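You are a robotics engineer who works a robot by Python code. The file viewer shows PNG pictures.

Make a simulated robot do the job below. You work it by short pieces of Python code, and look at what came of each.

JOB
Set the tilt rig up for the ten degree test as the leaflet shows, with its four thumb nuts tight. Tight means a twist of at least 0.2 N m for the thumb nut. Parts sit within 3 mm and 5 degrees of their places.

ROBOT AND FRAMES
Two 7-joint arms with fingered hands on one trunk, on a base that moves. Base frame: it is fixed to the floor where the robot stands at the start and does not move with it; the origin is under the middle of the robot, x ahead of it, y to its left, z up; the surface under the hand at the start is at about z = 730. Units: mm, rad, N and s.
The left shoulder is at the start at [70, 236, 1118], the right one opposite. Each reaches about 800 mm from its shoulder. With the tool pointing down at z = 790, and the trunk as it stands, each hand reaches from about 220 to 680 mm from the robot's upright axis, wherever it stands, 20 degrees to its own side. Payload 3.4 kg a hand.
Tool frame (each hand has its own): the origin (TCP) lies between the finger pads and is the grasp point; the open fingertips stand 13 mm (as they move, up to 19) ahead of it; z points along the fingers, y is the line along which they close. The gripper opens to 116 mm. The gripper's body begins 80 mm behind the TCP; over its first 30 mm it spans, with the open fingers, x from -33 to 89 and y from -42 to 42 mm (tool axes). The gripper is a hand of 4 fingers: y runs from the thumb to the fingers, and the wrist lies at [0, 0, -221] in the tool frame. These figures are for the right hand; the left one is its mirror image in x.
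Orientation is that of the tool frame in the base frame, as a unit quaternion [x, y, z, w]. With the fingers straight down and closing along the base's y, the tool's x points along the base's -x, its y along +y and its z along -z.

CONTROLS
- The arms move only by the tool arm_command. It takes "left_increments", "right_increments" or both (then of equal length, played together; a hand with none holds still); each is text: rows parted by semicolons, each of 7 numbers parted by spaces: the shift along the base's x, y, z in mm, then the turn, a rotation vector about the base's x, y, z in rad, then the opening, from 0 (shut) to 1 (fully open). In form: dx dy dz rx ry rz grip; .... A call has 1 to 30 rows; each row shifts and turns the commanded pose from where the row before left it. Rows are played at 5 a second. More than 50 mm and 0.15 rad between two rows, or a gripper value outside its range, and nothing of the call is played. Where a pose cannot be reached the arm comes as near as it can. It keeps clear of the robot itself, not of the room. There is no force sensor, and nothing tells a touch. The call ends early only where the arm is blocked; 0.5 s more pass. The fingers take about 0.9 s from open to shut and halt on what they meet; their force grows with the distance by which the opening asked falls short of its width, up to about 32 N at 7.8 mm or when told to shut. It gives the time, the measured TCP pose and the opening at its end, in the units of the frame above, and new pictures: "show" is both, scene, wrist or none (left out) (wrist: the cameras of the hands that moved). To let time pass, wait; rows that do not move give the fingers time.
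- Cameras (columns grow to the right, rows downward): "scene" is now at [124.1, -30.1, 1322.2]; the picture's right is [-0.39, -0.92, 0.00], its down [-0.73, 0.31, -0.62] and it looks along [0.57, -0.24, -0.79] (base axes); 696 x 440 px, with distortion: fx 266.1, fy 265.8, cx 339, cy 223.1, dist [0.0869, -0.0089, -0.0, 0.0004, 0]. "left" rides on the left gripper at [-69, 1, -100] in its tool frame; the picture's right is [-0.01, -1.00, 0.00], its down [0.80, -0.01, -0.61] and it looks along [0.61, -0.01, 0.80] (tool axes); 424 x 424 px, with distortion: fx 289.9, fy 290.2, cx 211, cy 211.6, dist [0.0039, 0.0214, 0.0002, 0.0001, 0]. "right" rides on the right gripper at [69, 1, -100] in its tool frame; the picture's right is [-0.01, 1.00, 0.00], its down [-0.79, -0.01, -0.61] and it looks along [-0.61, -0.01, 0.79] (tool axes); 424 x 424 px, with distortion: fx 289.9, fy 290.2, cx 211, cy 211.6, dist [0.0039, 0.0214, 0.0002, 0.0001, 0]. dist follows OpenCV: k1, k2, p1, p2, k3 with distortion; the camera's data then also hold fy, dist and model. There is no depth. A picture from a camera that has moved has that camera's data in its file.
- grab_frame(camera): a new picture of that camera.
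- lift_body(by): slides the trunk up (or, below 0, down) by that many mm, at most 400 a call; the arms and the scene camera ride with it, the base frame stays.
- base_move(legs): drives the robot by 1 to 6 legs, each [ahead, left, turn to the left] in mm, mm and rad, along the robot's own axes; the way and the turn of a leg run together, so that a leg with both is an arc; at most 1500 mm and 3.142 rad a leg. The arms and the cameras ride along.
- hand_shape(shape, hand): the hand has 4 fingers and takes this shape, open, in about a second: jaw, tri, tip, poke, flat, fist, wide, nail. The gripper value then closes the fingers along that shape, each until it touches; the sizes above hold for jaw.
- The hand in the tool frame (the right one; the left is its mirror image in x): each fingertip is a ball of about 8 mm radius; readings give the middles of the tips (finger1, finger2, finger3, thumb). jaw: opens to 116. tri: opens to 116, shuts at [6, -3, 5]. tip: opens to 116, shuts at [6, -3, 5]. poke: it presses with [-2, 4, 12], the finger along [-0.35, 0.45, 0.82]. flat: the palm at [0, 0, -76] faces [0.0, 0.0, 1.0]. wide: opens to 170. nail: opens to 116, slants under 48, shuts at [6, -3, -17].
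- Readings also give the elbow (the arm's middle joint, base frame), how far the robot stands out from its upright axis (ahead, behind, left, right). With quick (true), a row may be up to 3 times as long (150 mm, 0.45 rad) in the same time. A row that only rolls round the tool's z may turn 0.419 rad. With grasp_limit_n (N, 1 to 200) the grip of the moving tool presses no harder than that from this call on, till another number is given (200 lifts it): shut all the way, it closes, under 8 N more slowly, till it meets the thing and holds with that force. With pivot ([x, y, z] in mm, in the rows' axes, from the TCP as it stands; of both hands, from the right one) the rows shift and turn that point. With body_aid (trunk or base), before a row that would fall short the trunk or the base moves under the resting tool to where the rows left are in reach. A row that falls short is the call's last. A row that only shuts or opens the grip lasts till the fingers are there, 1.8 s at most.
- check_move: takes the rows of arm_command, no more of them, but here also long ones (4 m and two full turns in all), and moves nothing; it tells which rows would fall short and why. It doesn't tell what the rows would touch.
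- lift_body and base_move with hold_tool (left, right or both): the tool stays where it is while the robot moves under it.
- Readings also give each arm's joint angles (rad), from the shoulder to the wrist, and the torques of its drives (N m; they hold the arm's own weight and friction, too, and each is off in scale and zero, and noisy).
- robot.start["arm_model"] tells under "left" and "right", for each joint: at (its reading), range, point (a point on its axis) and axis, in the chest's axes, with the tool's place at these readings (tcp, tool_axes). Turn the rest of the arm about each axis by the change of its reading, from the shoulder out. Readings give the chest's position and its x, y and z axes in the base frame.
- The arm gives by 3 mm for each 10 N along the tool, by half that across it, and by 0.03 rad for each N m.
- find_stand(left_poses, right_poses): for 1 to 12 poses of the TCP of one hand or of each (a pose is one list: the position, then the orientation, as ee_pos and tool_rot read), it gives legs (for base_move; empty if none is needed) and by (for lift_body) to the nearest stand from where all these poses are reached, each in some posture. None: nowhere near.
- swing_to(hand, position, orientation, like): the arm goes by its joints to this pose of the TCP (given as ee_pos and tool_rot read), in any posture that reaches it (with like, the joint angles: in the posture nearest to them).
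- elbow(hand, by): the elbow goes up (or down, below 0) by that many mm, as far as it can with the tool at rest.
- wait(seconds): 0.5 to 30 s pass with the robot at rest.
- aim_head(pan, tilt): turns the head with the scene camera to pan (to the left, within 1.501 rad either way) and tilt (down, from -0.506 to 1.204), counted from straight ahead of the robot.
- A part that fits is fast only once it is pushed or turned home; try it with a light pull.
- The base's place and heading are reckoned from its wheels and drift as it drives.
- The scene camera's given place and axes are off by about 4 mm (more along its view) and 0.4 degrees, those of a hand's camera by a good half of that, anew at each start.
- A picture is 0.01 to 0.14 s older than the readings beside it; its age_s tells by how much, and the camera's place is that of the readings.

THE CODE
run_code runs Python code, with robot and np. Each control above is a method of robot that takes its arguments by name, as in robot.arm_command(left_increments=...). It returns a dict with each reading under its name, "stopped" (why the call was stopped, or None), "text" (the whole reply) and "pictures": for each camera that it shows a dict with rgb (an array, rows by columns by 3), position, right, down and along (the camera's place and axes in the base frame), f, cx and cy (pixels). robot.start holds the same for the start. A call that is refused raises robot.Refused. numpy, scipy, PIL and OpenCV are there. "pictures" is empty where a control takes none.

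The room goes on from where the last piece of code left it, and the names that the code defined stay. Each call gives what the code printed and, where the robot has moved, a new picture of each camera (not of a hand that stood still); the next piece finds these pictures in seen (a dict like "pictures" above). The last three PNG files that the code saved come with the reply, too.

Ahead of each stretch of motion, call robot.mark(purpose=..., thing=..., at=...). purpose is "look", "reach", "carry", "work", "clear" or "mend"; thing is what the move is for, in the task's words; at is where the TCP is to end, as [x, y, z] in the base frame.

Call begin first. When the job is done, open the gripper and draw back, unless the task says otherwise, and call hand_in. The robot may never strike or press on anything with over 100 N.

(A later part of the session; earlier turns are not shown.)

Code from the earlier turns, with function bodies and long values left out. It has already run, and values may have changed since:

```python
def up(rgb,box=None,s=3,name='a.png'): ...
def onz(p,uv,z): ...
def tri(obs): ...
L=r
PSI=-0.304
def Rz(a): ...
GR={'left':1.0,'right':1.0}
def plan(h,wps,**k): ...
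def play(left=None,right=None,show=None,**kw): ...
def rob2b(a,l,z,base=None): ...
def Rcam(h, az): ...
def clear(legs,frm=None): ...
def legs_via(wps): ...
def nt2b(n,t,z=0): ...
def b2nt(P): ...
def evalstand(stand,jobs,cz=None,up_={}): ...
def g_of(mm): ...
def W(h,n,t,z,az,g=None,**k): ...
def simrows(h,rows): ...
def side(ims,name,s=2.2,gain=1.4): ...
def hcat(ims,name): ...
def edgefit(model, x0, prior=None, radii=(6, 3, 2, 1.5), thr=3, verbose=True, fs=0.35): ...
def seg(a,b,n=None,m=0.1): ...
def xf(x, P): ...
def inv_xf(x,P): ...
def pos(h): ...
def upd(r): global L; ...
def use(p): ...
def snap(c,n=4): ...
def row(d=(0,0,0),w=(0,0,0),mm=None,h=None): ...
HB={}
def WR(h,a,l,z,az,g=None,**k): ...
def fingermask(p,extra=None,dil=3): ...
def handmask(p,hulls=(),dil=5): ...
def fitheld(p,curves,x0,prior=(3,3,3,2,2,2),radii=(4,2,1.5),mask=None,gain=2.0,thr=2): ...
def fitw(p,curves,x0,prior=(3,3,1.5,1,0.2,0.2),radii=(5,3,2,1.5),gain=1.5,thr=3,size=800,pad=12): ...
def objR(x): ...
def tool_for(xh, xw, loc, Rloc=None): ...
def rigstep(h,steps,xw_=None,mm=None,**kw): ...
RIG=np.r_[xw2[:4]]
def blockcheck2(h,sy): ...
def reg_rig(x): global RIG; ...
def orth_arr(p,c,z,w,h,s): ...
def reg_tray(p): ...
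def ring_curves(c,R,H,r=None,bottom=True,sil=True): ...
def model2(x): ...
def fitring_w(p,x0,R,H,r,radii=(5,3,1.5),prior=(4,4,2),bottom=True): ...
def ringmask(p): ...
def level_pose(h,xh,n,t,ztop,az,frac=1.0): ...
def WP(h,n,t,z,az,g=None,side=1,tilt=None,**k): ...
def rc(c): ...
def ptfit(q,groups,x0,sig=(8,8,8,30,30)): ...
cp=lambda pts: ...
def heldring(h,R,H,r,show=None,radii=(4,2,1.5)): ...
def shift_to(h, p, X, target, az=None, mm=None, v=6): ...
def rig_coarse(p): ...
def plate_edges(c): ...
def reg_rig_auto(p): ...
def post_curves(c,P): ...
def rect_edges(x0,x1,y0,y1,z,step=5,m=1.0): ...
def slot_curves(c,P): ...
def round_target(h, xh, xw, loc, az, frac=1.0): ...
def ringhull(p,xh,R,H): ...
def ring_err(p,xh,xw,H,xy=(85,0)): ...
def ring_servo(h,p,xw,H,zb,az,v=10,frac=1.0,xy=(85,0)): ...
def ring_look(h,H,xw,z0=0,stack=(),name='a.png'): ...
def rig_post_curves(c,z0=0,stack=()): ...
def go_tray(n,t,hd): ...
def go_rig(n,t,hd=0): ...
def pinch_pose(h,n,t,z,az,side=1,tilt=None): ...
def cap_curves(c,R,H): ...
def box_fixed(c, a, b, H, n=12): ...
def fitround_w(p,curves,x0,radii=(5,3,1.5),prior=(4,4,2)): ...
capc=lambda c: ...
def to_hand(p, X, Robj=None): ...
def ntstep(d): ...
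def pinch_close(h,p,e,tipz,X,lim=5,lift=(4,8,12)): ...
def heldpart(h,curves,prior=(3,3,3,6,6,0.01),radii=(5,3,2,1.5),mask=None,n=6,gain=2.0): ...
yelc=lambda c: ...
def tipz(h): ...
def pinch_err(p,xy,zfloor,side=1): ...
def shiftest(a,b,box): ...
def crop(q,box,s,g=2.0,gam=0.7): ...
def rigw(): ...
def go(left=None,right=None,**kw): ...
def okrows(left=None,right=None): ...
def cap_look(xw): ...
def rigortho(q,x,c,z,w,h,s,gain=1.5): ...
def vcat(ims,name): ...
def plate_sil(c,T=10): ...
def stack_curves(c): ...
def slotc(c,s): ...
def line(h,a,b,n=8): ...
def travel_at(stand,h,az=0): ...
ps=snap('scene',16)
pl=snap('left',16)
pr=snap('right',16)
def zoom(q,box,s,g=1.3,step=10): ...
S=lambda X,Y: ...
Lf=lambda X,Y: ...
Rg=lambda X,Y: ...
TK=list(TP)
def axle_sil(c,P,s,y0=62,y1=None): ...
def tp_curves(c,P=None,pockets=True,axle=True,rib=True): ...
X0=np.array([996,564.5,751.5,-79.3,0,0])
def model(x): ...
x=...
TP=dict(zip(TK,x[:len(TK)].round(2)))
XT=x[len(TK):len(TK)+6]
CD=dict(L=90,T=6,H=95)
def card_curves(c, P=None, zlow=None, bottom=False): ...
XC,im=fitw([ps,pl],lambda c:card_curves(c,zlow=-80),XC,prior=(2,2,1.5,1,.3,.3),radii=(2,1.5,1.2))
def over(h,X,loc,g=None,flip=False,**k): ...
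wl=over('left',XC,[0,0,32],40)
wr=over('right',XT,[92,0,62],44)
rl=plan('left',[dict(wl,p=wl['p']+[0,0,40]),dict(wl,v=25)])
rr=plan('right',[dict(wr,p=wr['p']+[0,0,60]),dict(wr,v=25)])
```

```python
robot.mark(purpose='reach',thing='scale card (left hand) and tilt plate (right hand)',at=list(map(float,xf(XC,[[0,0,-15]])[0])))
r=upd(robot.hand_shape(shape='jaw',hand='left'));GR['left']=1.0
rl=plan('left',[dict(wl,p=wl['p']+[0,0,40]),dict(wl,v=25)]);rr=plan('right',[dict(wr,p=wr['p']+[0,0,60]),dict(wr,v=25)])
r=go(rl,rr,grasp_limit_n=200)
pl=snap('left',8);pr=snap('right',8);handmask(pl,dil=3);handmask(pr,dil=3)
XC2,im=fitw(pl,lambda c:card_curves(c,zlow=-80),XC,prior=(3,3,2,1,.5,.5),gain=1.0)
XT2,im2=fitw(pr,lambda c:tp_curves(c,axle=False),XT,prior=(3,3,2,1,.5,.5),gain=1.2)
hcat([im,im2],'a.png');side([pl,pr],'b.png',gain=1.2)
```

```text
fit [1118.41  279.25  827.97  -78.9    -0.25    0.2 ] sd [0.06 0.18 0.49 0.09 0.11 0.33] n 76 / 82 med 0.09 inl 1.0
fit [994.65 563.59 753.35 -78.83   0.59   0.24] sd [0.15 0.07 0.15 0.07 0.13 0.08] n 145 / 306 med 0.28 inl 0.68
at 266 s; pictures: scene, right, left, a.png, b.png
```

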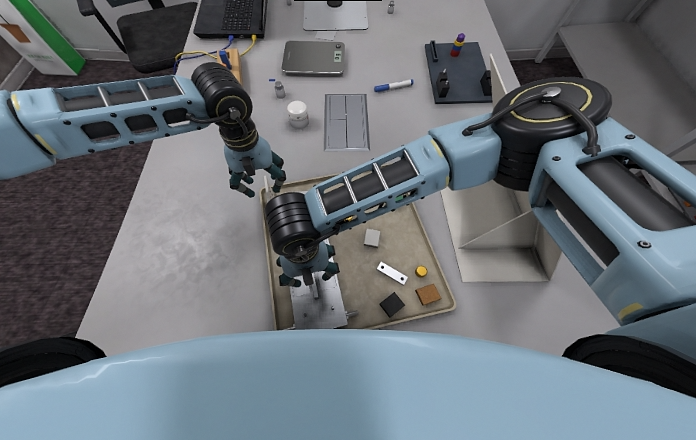

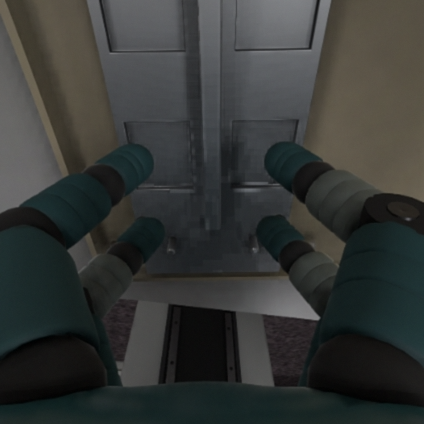

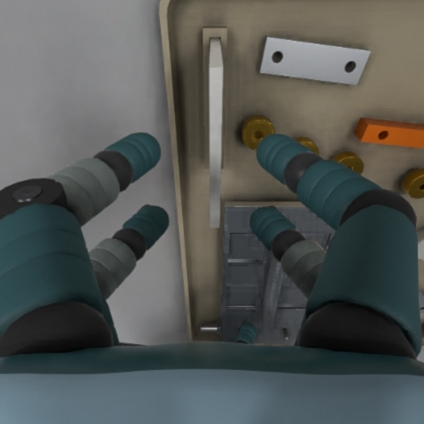

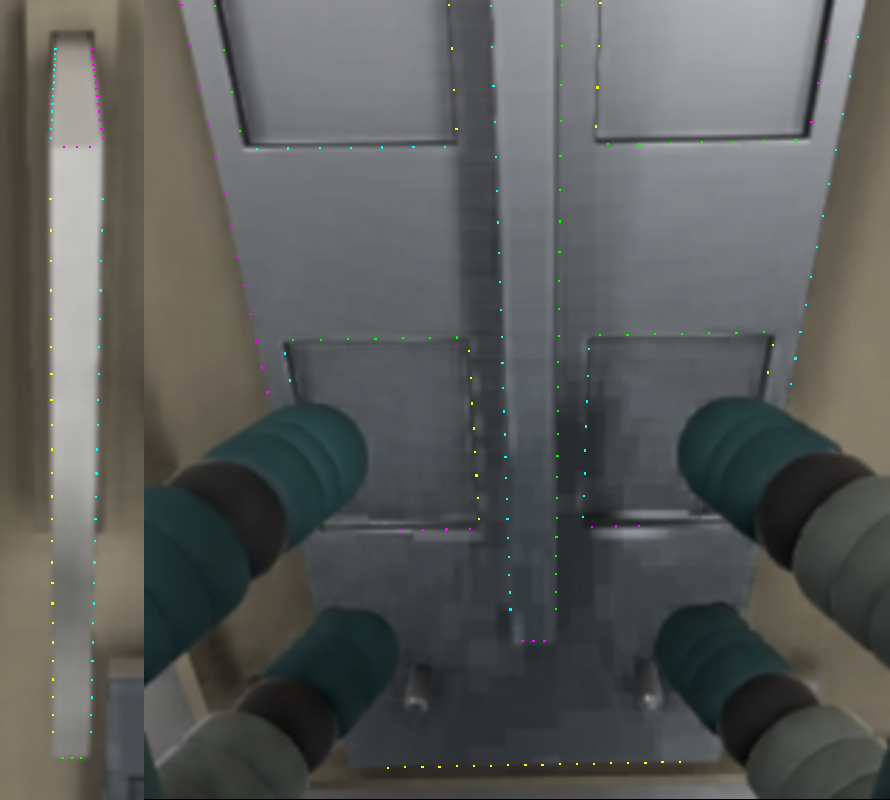

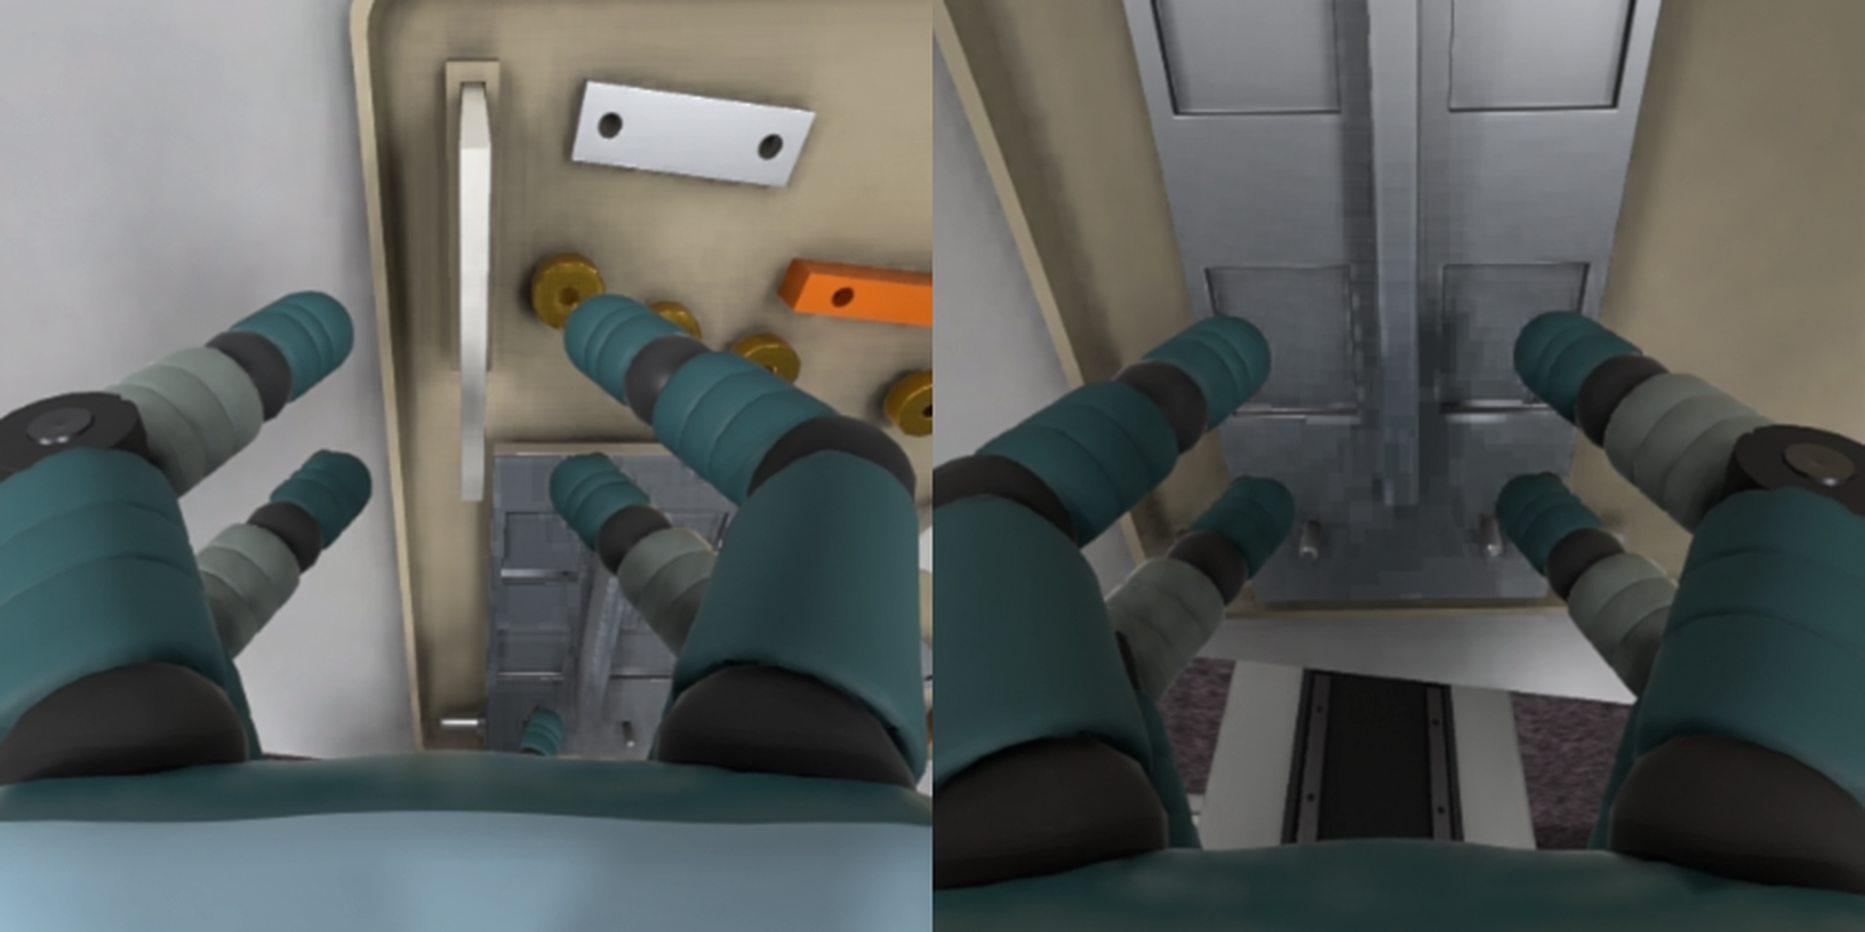

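```python
P_CARDHOVER=pl;P_TPHOVER=pr
K2=['rw','p1','p2','py','pl','pw','x0']
def model(x):
    P=dict(TP);P.update(zip(K2,x[6:]));return [(pr,xf(x[:6],C)) for C in tp_curves(inv_xf(x[:6],pr['position']),P,axle=False)]
x=edgefit(model,np.r_[XT2,4.1,84.5,164.5,31,22.6,18.6,-21],prior=[2,2,1.5,1,.5,.5,.5,.3,.5,.5,.5,.5,1],radii=(1.5,1.2,1.0),thr=2)
TP.update(zip(K2,x[6:].round(2)));XT2=x[:6]
vcat([rigortho(pr,XT2,(75,0),0,200,150,6,1.8)],'a.png')
zoom(pl,(190,15,240,85),12,1.1,5).save('b.png')
```

```text
fit [994.28 563.76 753.5  -78.62   0.15   0.35   4.3   84.37 165.12  30.96  22.72  18.95 -20.49] sd [0.15 0.27 0.53 0.06 0.1  0.23 0.05 0.25 0.33 0.08 0.13 0.08 0.64] n 157 / 306 med 0.18 inl 0.85
at 266 s; pictures: a.png, b.png
```

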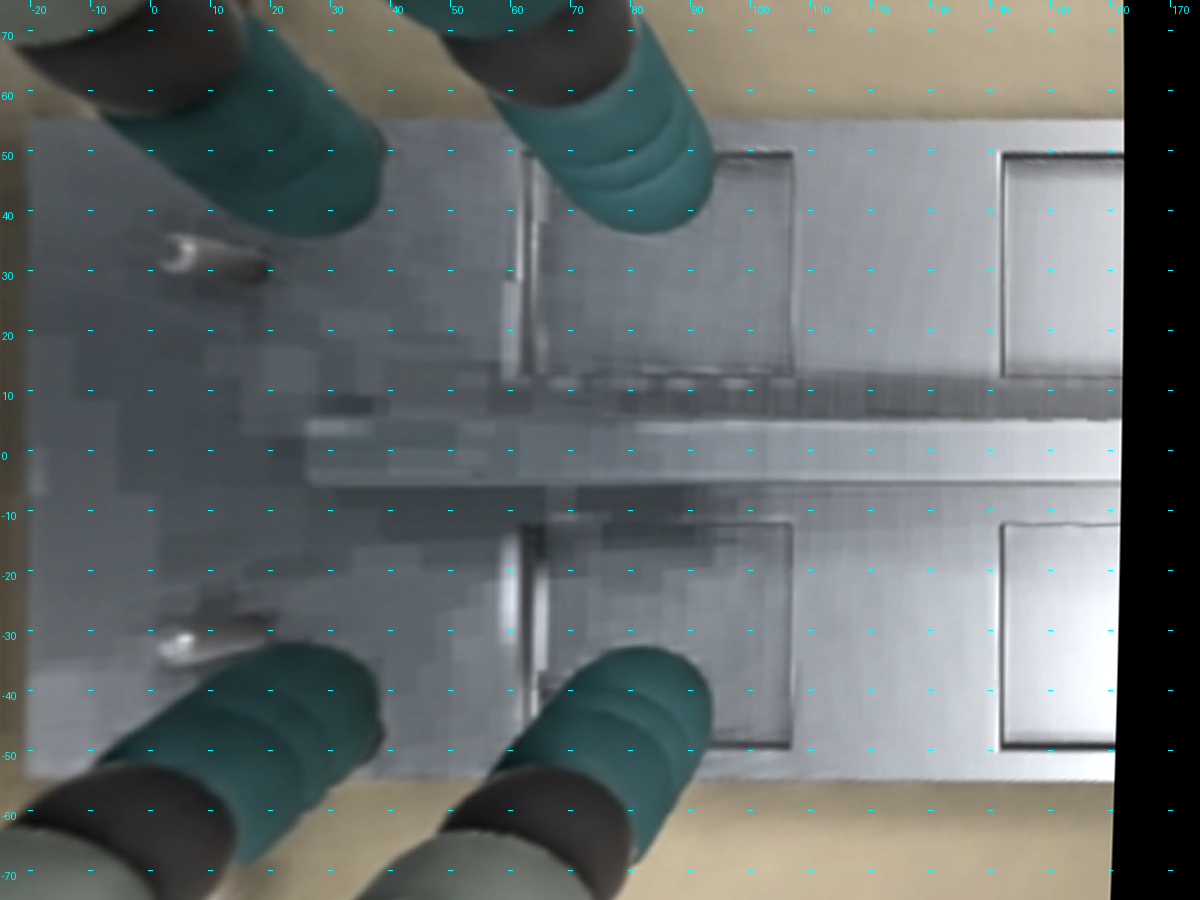

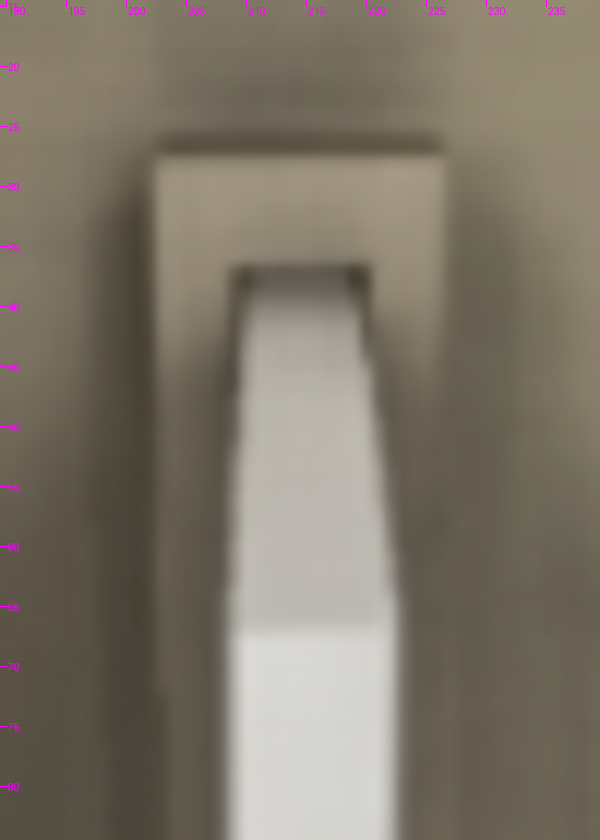

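```python
use(pl);use(pr)
XC2[4:]=[0,0];XTl=XT2.copy();XTl[4:]=0
wl=over('left',XC2,[0,0,-15],24,v=16);wr=over('right',XTl,[92,0,17],26,v=16)
r=go(plan('left',[wl]),plan('right',[wr]))
pl=snap('left',8);pr=snap('right',8);handmask(pl,dil=3);handmask(pr,dil=3)
pl['mask']=fingermask(pl,dil=3);pl['mask'][345:]=True
XC3,im=fitw(pl,lambda c:card_curves(c,zlow=-80),XC2,prior=(3,3,2,1,.5,.5),gain=1.0)
XT3,im2=fitw(pr,lambda c:tp_curves(c,axle=False),XT2,prior=(3,3,2,1,.5,.5),gain=1.2)
for q,X in ((pl,XC3),(pr,XT3)): print(inv_xf(X,q['tp']),np.degrees((objR(X).inv()*q['tR']*Rcam(q['cam'],0).inv()).as_rotvec()))
side([pl,pr],'b.png',gain=1.2)
```

```text
fit [1118.94  279.22  828.05  -78.86   -0.13    0.29] sd [0.05 0.18 0.34 0.07 0.08 0.26] n 77 / 82 med 0.11 inl 0.95
fit [994.61 564.88 753.5  -78.71   0.07   0.71] sd [0.16 0.06 0.1  0.07 0.09 0.05] n 119 / 306 med 0.22 inl 0.73
[ -0.18  -0.41 -15.09] [ 0.09 -0.32  0.39]
[93.72  0.76 17.41] [ 0.01 -0.67  0.32]
at 267 s; pictures: scene, right, left, b.png
```

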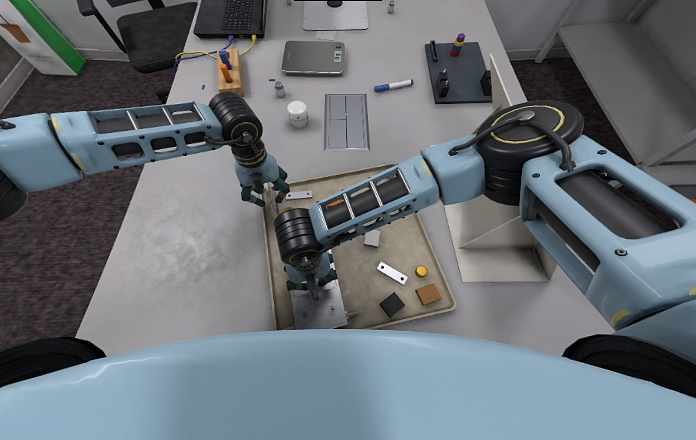

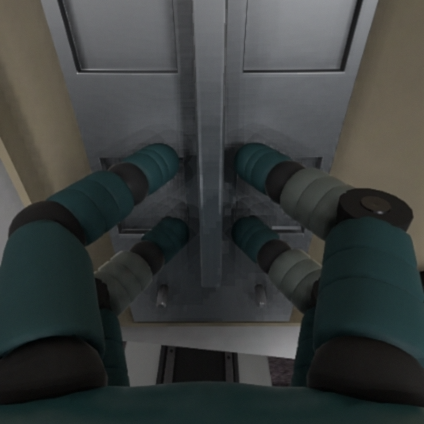

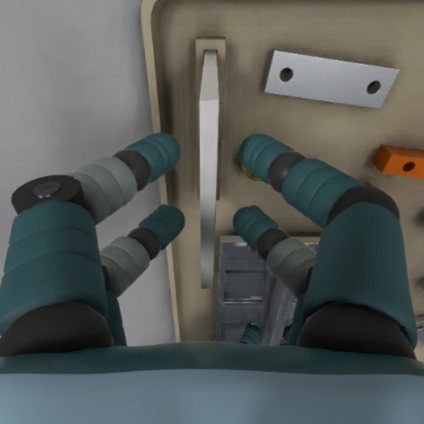

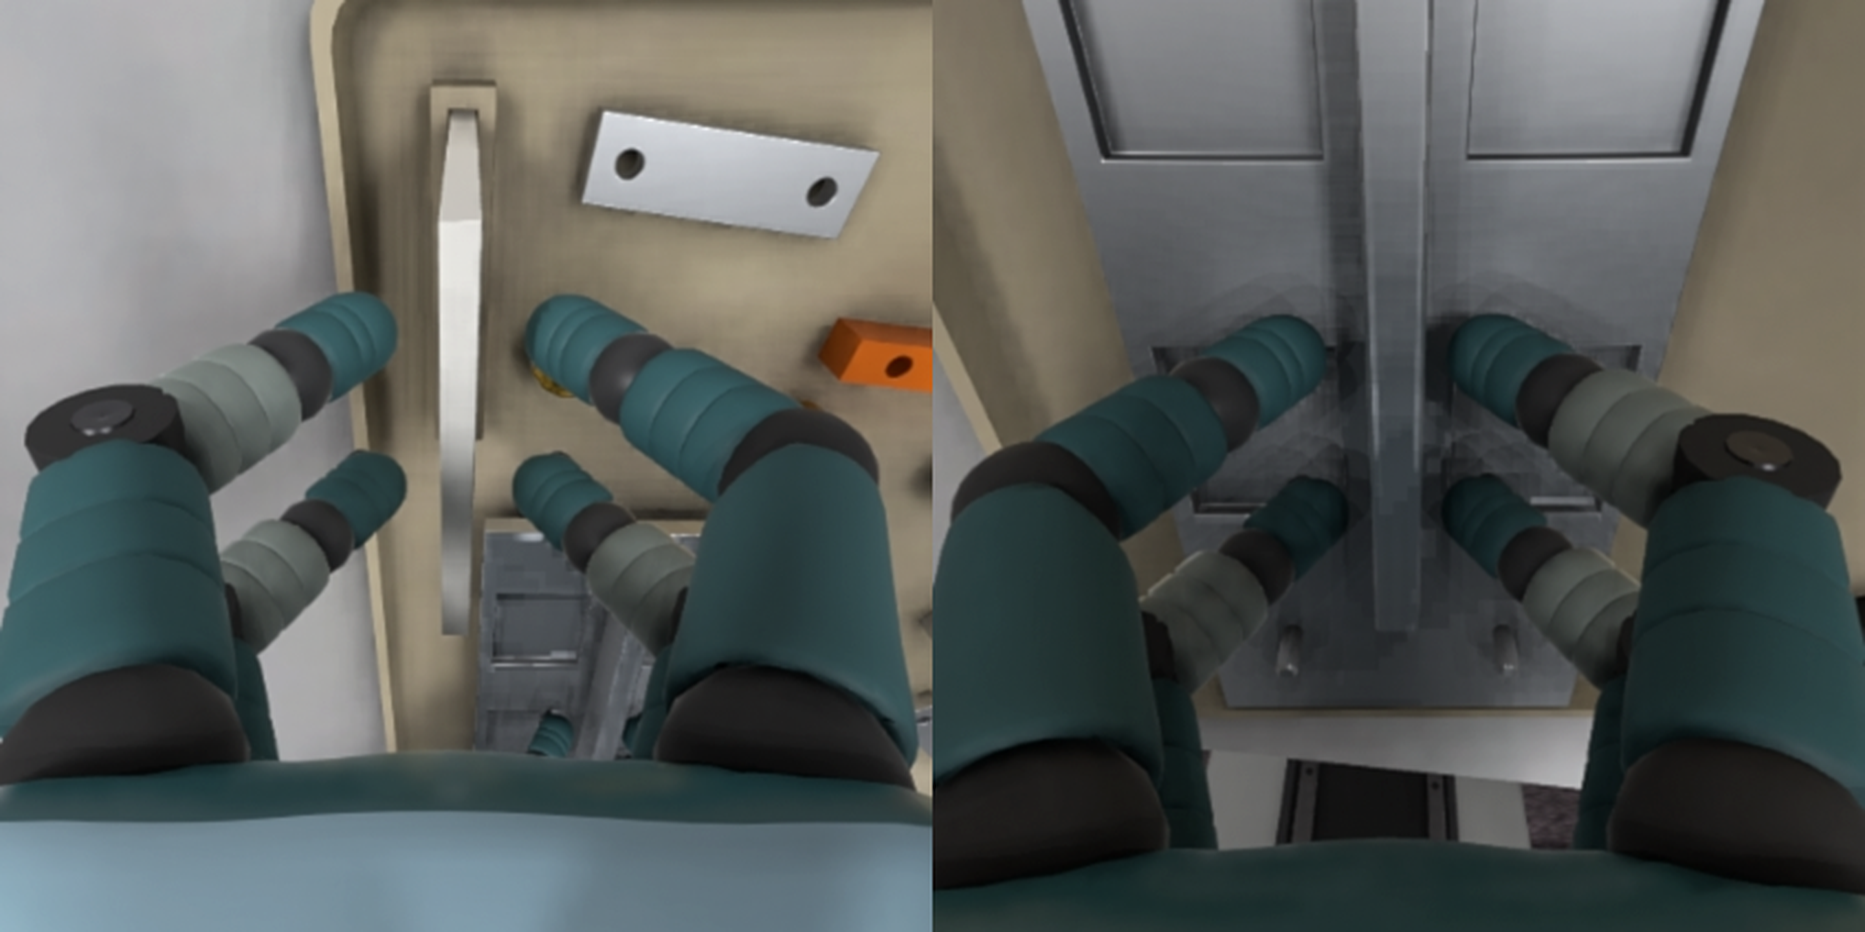

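```python
P_CARDGRIP=pl
HB['left']=to_hand(pl,xf(XC3,[[0,0,0]])[0],objR(XC3));HB['right']=to_hand(pr,xf(XT3,[[0,0,0]])[0],objR(XT3));print(HB)
r=play(left=[row(mm=0)]*3,right=[row((0,0,-0.8),mm=0)]+[row(mm=0)]*2,grasp_limit_n=200)
robot.mark(purpose='carry',thing='scale card and tilt plate',at=list(map(float,rob2b(400,200,1080))))
r=play(left=[row((0,0,dz),h='left') for dz in (4,7,9,12)],right=[row((0,0,dz),h='right') for dz in (3,5,7,8)])
print(L['left_finger_gap'],L['right_finger_gap'],L['left_fingertips'],L['right_fingertips'])
pl=snap('left',8);pr=snap('right',8);side([pl,pr],'b.png',gain=1.2)
```

```text
{'left': array([  -0.27,    0.43,  -15.08,   -0.5 ,    0.14, -179.61]), 'right': array([-93.92,   0.24,  16.31,  -0.01,  -0.67,   0.32])}
4.3 6.6 [[-19.0, 7.3, 4.1], [19.4, 7.3, 3.7], [19.0, -7.6, 3.8], [-18.2, -8.7, 3.0]] [[18.7, 10.0, 3.9], [-19.4, 10.2, 4.0], [-19.3, -9.7, 3.5], [19.2, -9.2, 4.4]]
at 272 s; pictures: scene, right, left, b.png
```

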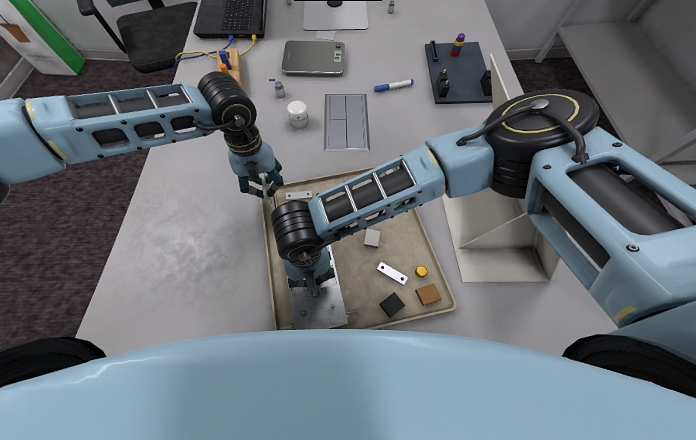

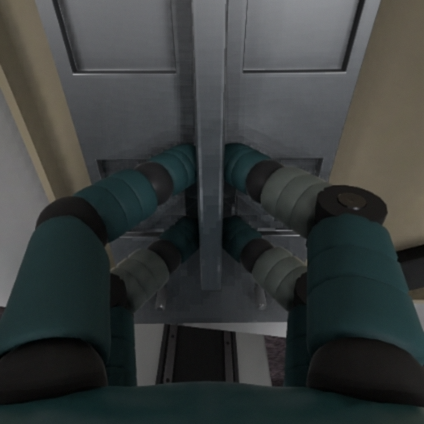

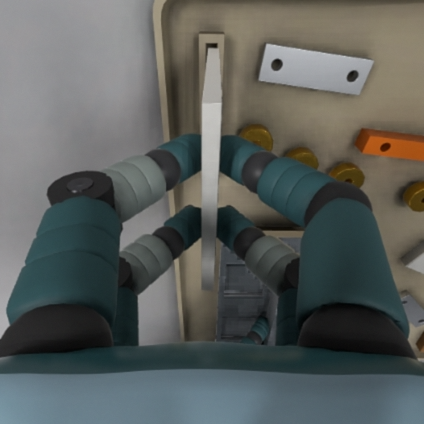

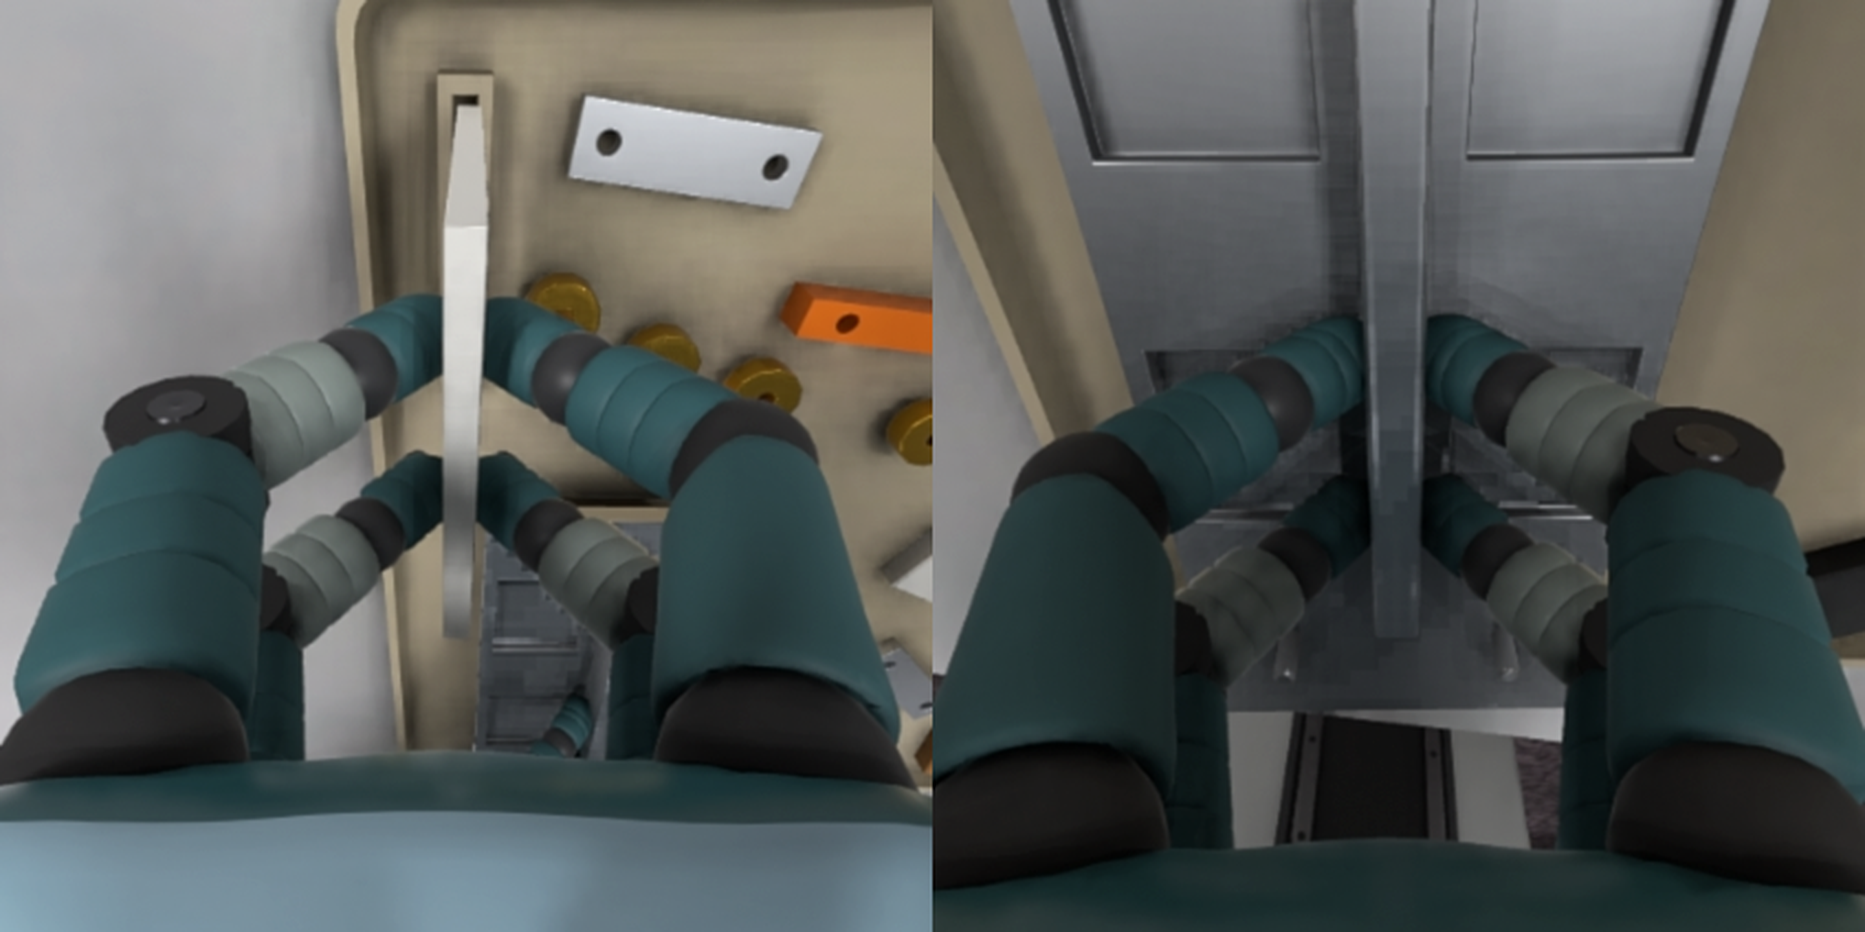

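```python
HB['left']=to_hand(P_CARDGRIP,xf(XC3,[[0,0,0]])[0],objR(XC3)*Rz(np.pi))
def cardmask(p):
    m=fingermask(p,dil=1);m[345:]=True;return m
cardc=lambda c:card_curves(c,bottom=True)
HB['left'],im=fitheld(pl,lambda c:card_curves(c,zlow=-85),HB['left'],prior=(2,2,2,1.5,1,1),radii=(3,2,1.5),mask=cardmask(pl),gain=1.0)
def tpmask(p): return handmask(p,dil=3)
tpc=lambda c:tp_curves(c,axle=False)
HB['right'],im2=fitheld(pr,tpc,HB['right'],prior=(2,2,2,1.5,1,1),radii=(3,2,1.5),mask=tpmask(pr),gain=1.3)
hcat([im,im2,zoom(pl,(190,25,235,110),9,1.1,5)],'a.png')
rl=plan('left',[dict(p=pos('left')+[0,0,70]),WR('left',400,200,1125,-40)]);rr=plan('right',[dict(p=pos('right')+[0,0,120],v=35),WR('right',400,-200,1085,-40,v=40)])
o=simrows('left',rl);o=simrows('right',rr);okrows(rl,rr)
```

```text
fit [  0.02  -0.07 -16.12   0.58  -0.12   0.78] sd [0.19 0.04 0.37 0.08 0.29 0.07] n 82 / 82 med 0.15 inl 0.94
fit [-93.92   0.68  16.4   -0.53  -0.41   0.19] sd [0.06 0.17 0.13 0.1  0.07 0.07] n 87 / 306 med 0.23 inl 0.76
left rows 10 err 0.0/0.000 clr 443 q [ 1.81  0.93 -1.32  1.96 -1.25  1.92 -1.16] elb [1398.  496. 1234.]
right rows 14 err 0.0/0.000 clr 105 q [ 1.85  0.98 -1.48  2.03 -1.28  1.79  0.21] elb [ 512.  535. 1233.]
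at 272 s; pictures: scene, a.png
```

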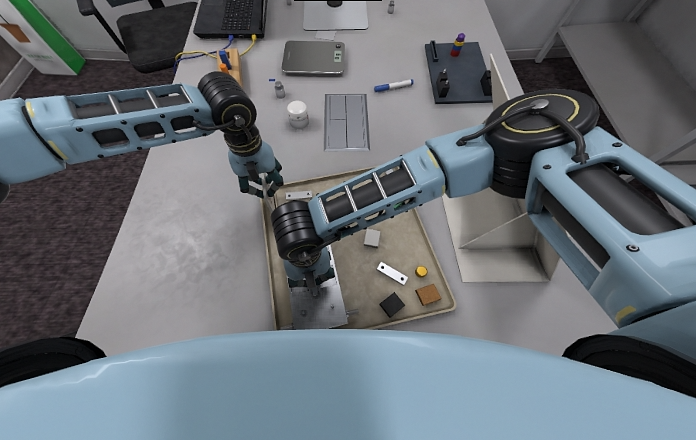

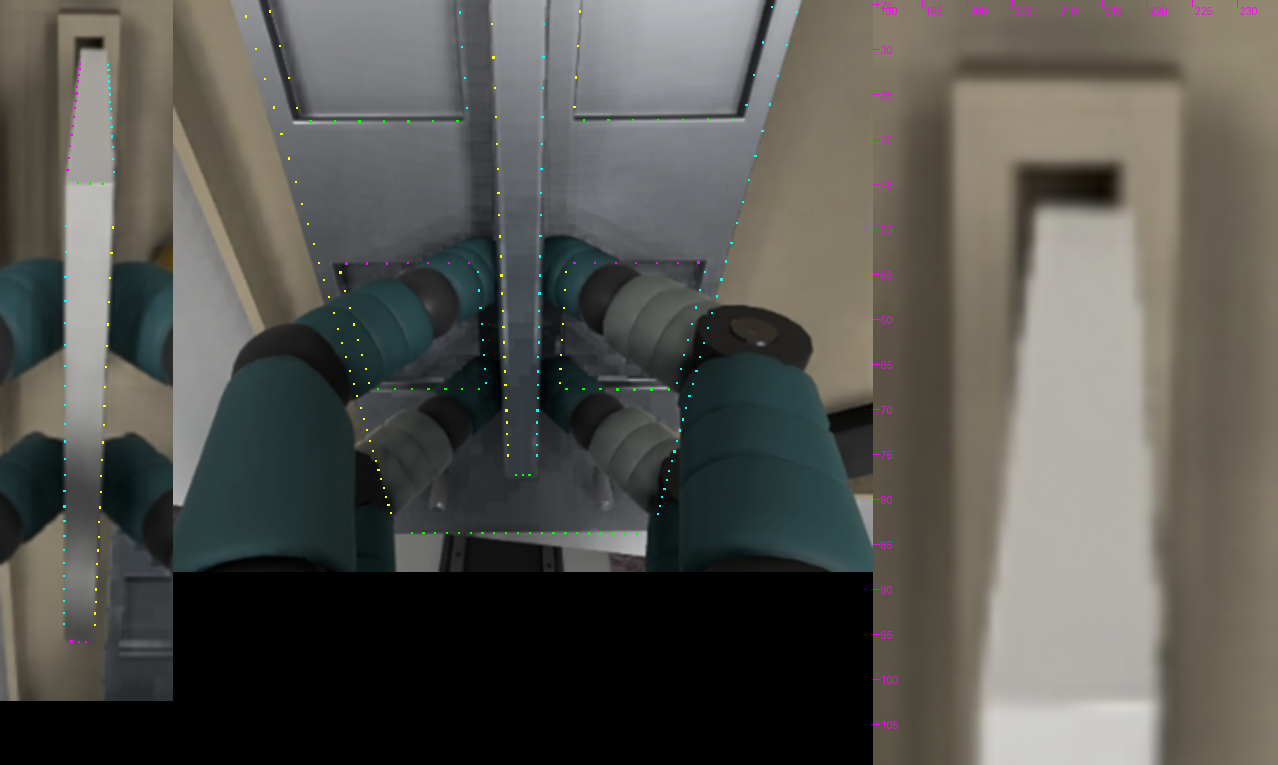

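```python
r=go(rl,rr)
def look_card():
    p=snap('left',8);HB['left'],im=fitheld(p,lambda c:card_curves(c,zlow=-85),HB['left'],prior=(2,2,2,2,1.5,1.5),radii=(3,2,1.5),mask=cardmask(p),gain=1.0);return p,im
def look_tp(radii=(3,2,1.5)):
    p=snap('right',8);HB['right'],im=fitheld(p,tpc,HB['right'],prior=(2,2,2,3,2,1),radii=radii,mask=tpmask(p),gain=1.3);return p,im
pl,im=look_card();pr,im2=look_tp((12,8,5,3,2,1.5));hcat([im,im2],'a.png')
for st in [(120,-320,0),(100,-310,0),(140,-310,0)]:
    evalstand(st,[('left',line('left',travel_at(st,'left',-40),W('left',578,-364,822,-92))),('right',line('right',travel_at(st,'right',-40),W('right',510,-264,815,-92)))])
```

```text
fit [ -0.44  -0.02 -16.61   1.01  -0.34   0.6 ] sd [0.2  0.03 0.41 0.09 0.32 0.07] n 80 / 82 med 0.13 inl 0.89
fit [-93.33  -0.6   16.34   1.26   0.41   0.49] sd [0.05 0.16 0.11 0.08 0.05 0.06] n 105 / 306 med 0.23 inl 0.72
(120, -320, 0) 
    left err 0.0/0.000 clr 159 q [ 1.37  0.06 -1.75  1.28 -1.71  1.33 -1.92] elb [ 459.  -94. 1120.]
    right err 0.0/0.000 clr 259 q [ 1.37  0.09 -1.81  1.53 -1.77  1.31  1.53] elb [ 459. -553. 1119.]
(100, -310, 0) 
    left err 0.0/0.000 clr 162 q [ 1.36 -0.01 -1.74  1.13 -1.69  1.33 -2.01] elb [ 437. -104. 1119.]
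    right err 0.0/0.000 clr 259 q [ 1.37  0.11 -1.8   1.49 -1.75  1.31  1.46] elb [ 439. -549. 1119.]
(140, -310, 0) 
    left err 0.0/0.000 clr 143 q [ 1.37  0.06 -1.76  1.34 -1.73  1.33 -1.85] elb [ 479.  -86. 1120.]
    right err 0.0/0.000 clr 259 q [ 1.37  0.14 -1.82  1.64 -1.8   1.32  1.59] elb [ 479. -556. 1118.]
at 276 s; pictures: scene, right, left, a.png
```

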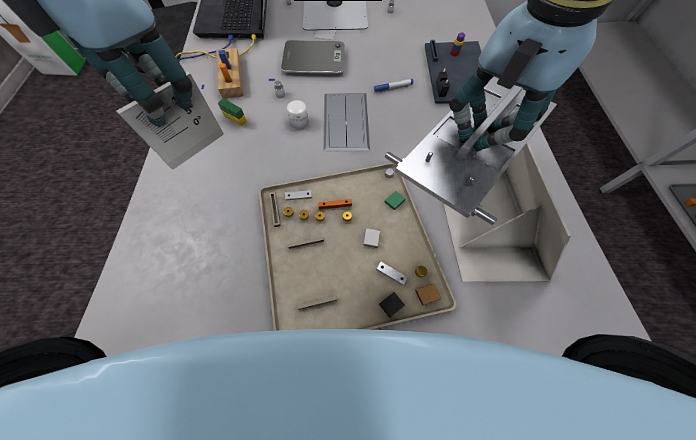

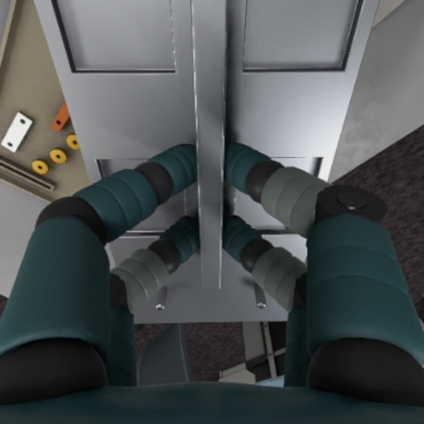

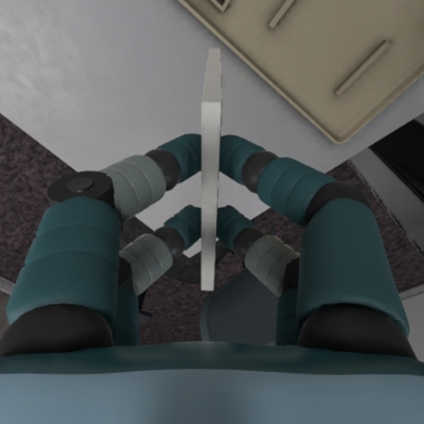

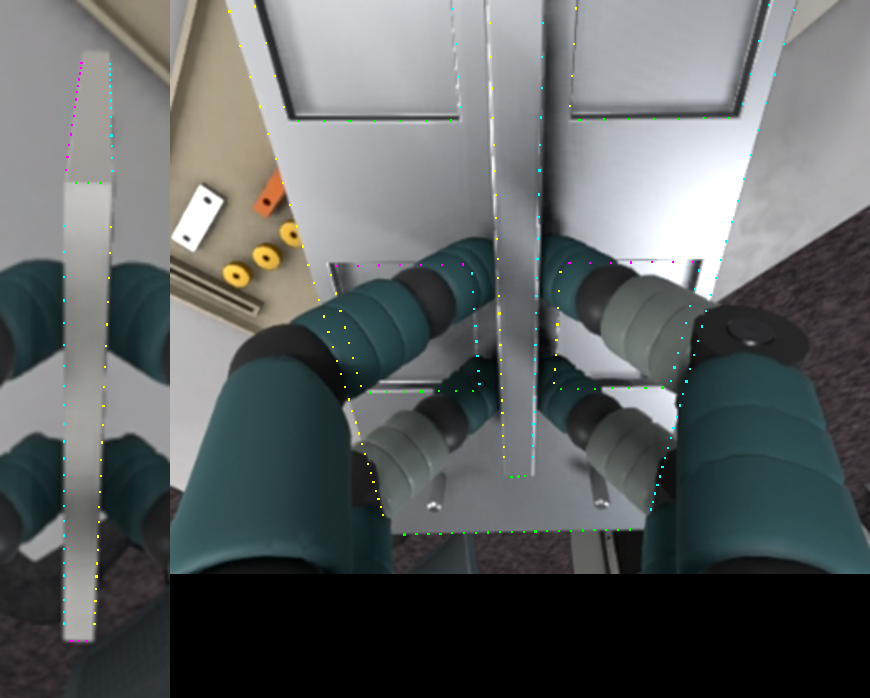

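```python
ps=snap('scene',16);zoom(ps,(375,95,560,235),7,1.1).save('b.png');P_TPAIR=(ps,pr)
print(clear(legs_via([(325,785,-78),(137,-299,0)])))
robot.mark(purpose='carry',thing='scale card and tilt plate',at=list(map(float,nt2b(578,-364,900))))
ps=go_rig(115,-325);im=reg_rig_auto(ps);hcat([im],'c.png')
pl,im=look_card();pr,im2=look_tp();hcat([im,im2],'a.png')
```

```text
{'col': 100, 'foot': 95, 'chair': 199, 'chairarm': 177, 'chest': 114}
fit [ 522.5  -229.16  741.48  -91.31    0.      0.  ] sd [0.18 0.16 0.27 0.09 0.01 0.01] n 168 / 172 med 0.1 inl 0.97
reg PSI -0.3671 ORG [-84.93  55.66   0.  ] res [0. 0. 0.]
robot [ 122.52 -314.12   -0.17]
fit [ -0.25  -0.13 -16.16   0.76   0.14   1.09] sd [0.21 0.03 0.4  0.09 0.32 0.07] n 81 / 82 med 0.12 inl 0.94
fit [-93.51   0.32  15.74   0.22   0.16  -0.17] sd [0.06 0.16 0.16 0.08 0.07 0.07] n 98 / 306 med 0.3 inl 0.77
at 286 s; pictures: scene, right, left, b.png, c.png, a.png
```

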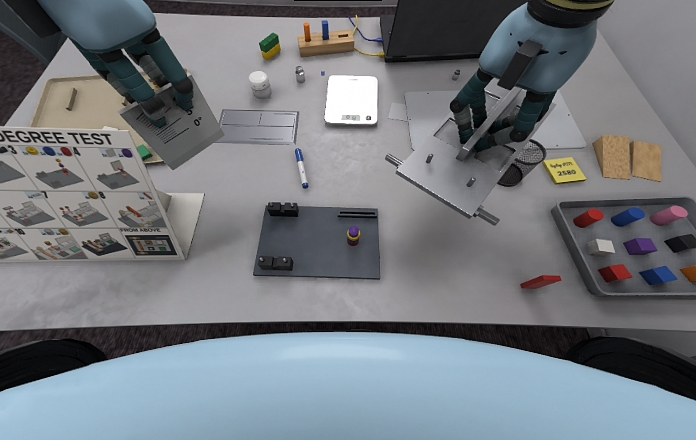

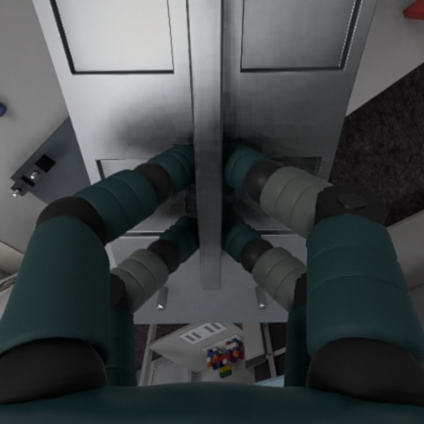

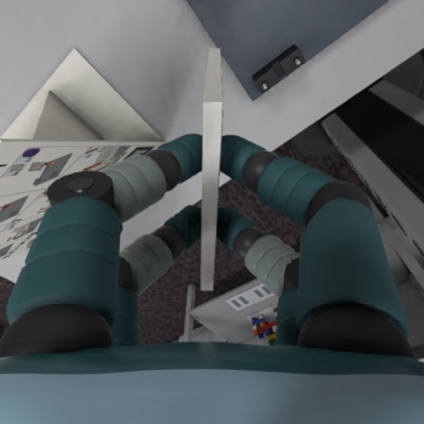

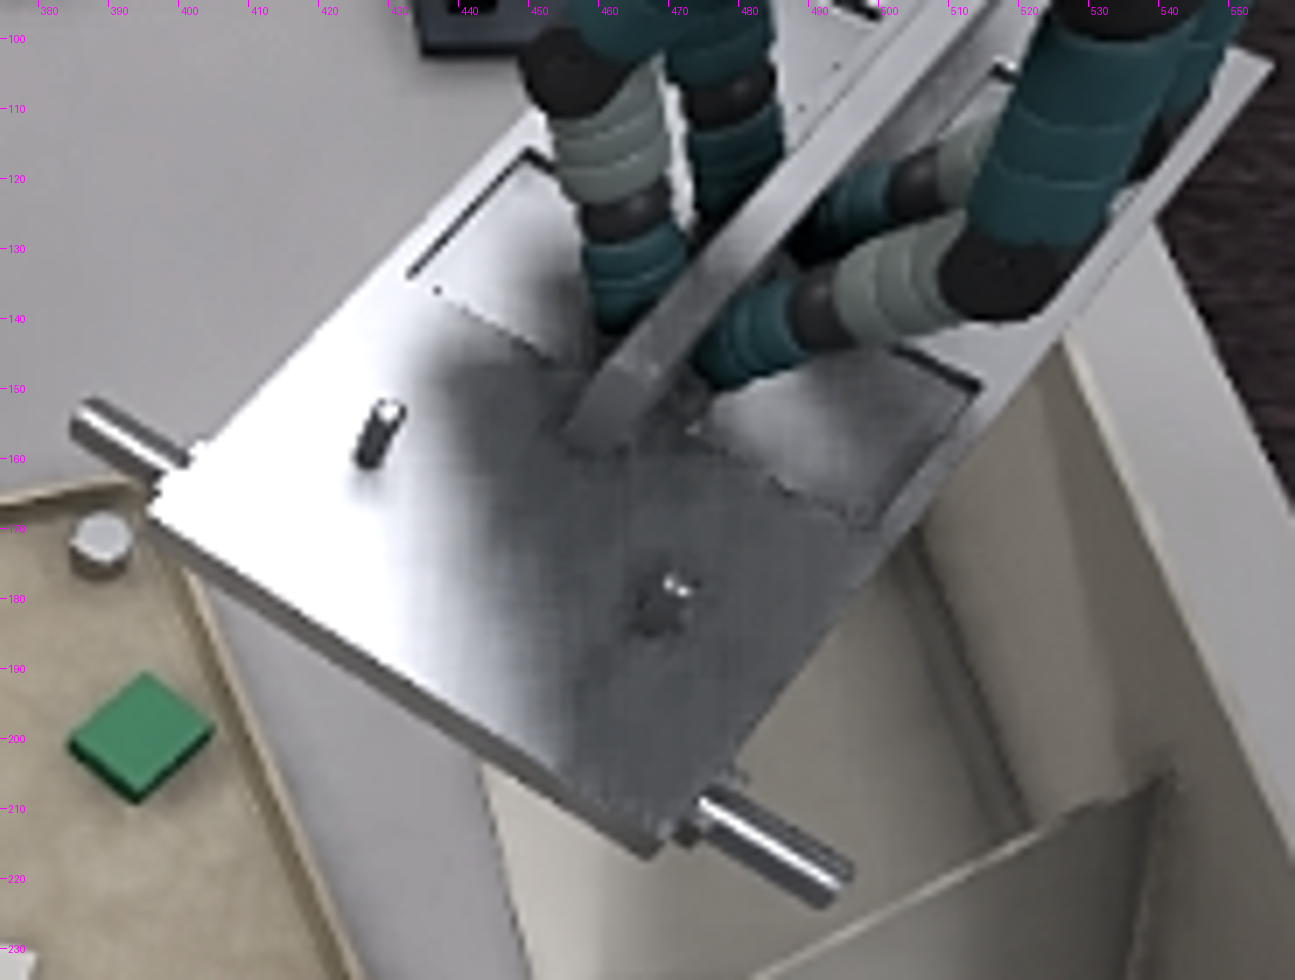

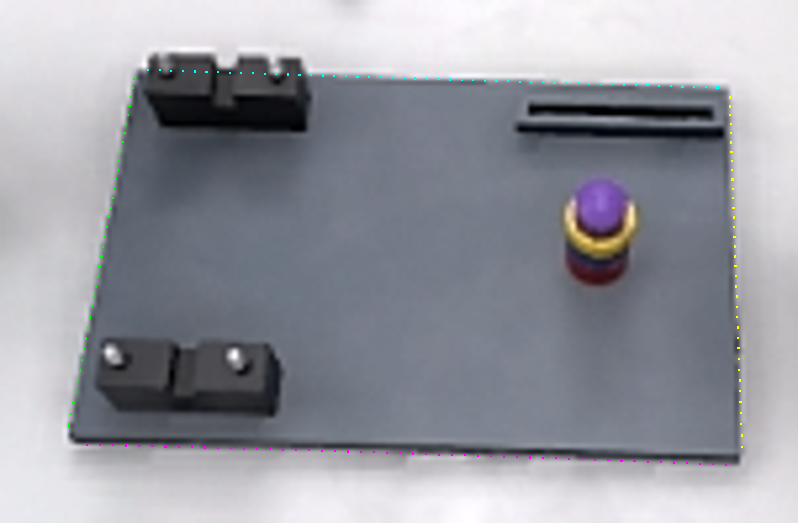

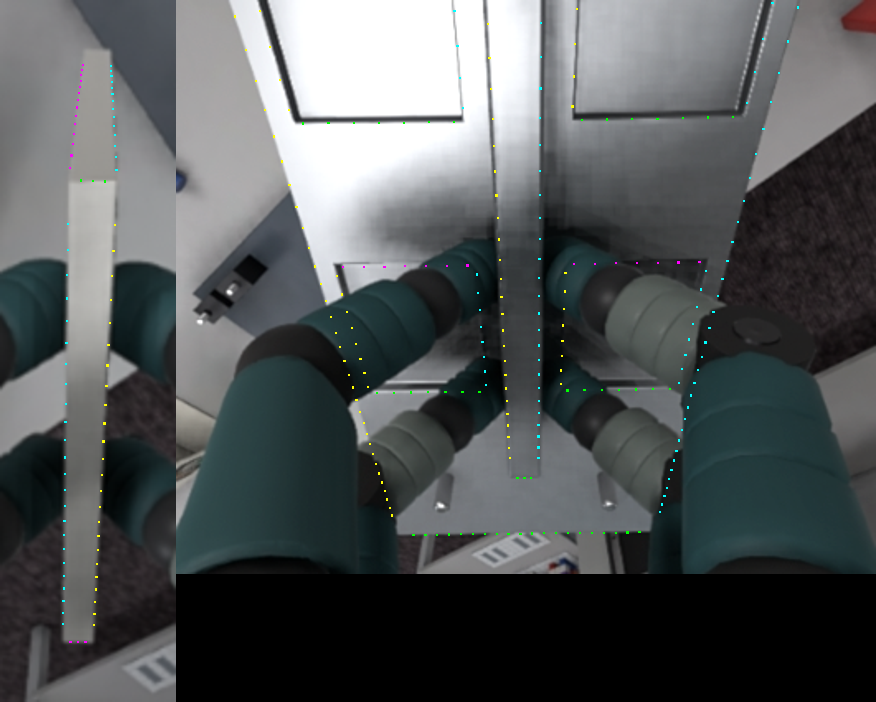

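```python
xw=np.r_[RIG,0,0];R180=Rz(np.pi)
pt,Rt=tool_for(HB['left'],xw,[94.8,72,95+12+12],R180)
rl=plan('left',[dict(p=pt+[0,0,70],R=Rt),dict(p=pt,R=Rt,v=22)])
rr=plan('right',[W('right',512,-610,1060,-92,v=18)])
o=simrows('left',rl);o=simrows('right',rr);print(np.degrees(np.arctan2(*(Rt.apply([-1,0,0])[[1,0]]))-PSI))
robot.mark(purpose='carry',thing='scale card',at=list(map(float,pt-[0,0,24])))
r=go(rl,rr)
pl,im=look_card();up(pl['rgb'].astype(np.uint8),None,2.2,'b.png');zoom(pl,(170,0,260,130),8,1.5).save('a.png')
```

```text
left rows 13 err 0.0/0.000 clr 174 q [ 1.41  0.07 -1.74  1.33 -1.69  1.35 -1.87] elb [ 465.  -88. 1133.]
right rows 9 err 0.0/0.000 clr 524 q [ 1.83  1.3  -1.53  2.09 -1.36  1.79  0.85] elb [ 290. -806. 1209.]
-91.04729659120548
fit [ -0.44  -0.18 -16.74   0.75  -0.45   1.41] sd [0.19 0.03 0.36 0.08 0.29 0.07] n 82 / 82 med 0.14 inl 0.98
at 289 s; pictures: scene, right, left, b.png, a.png
```

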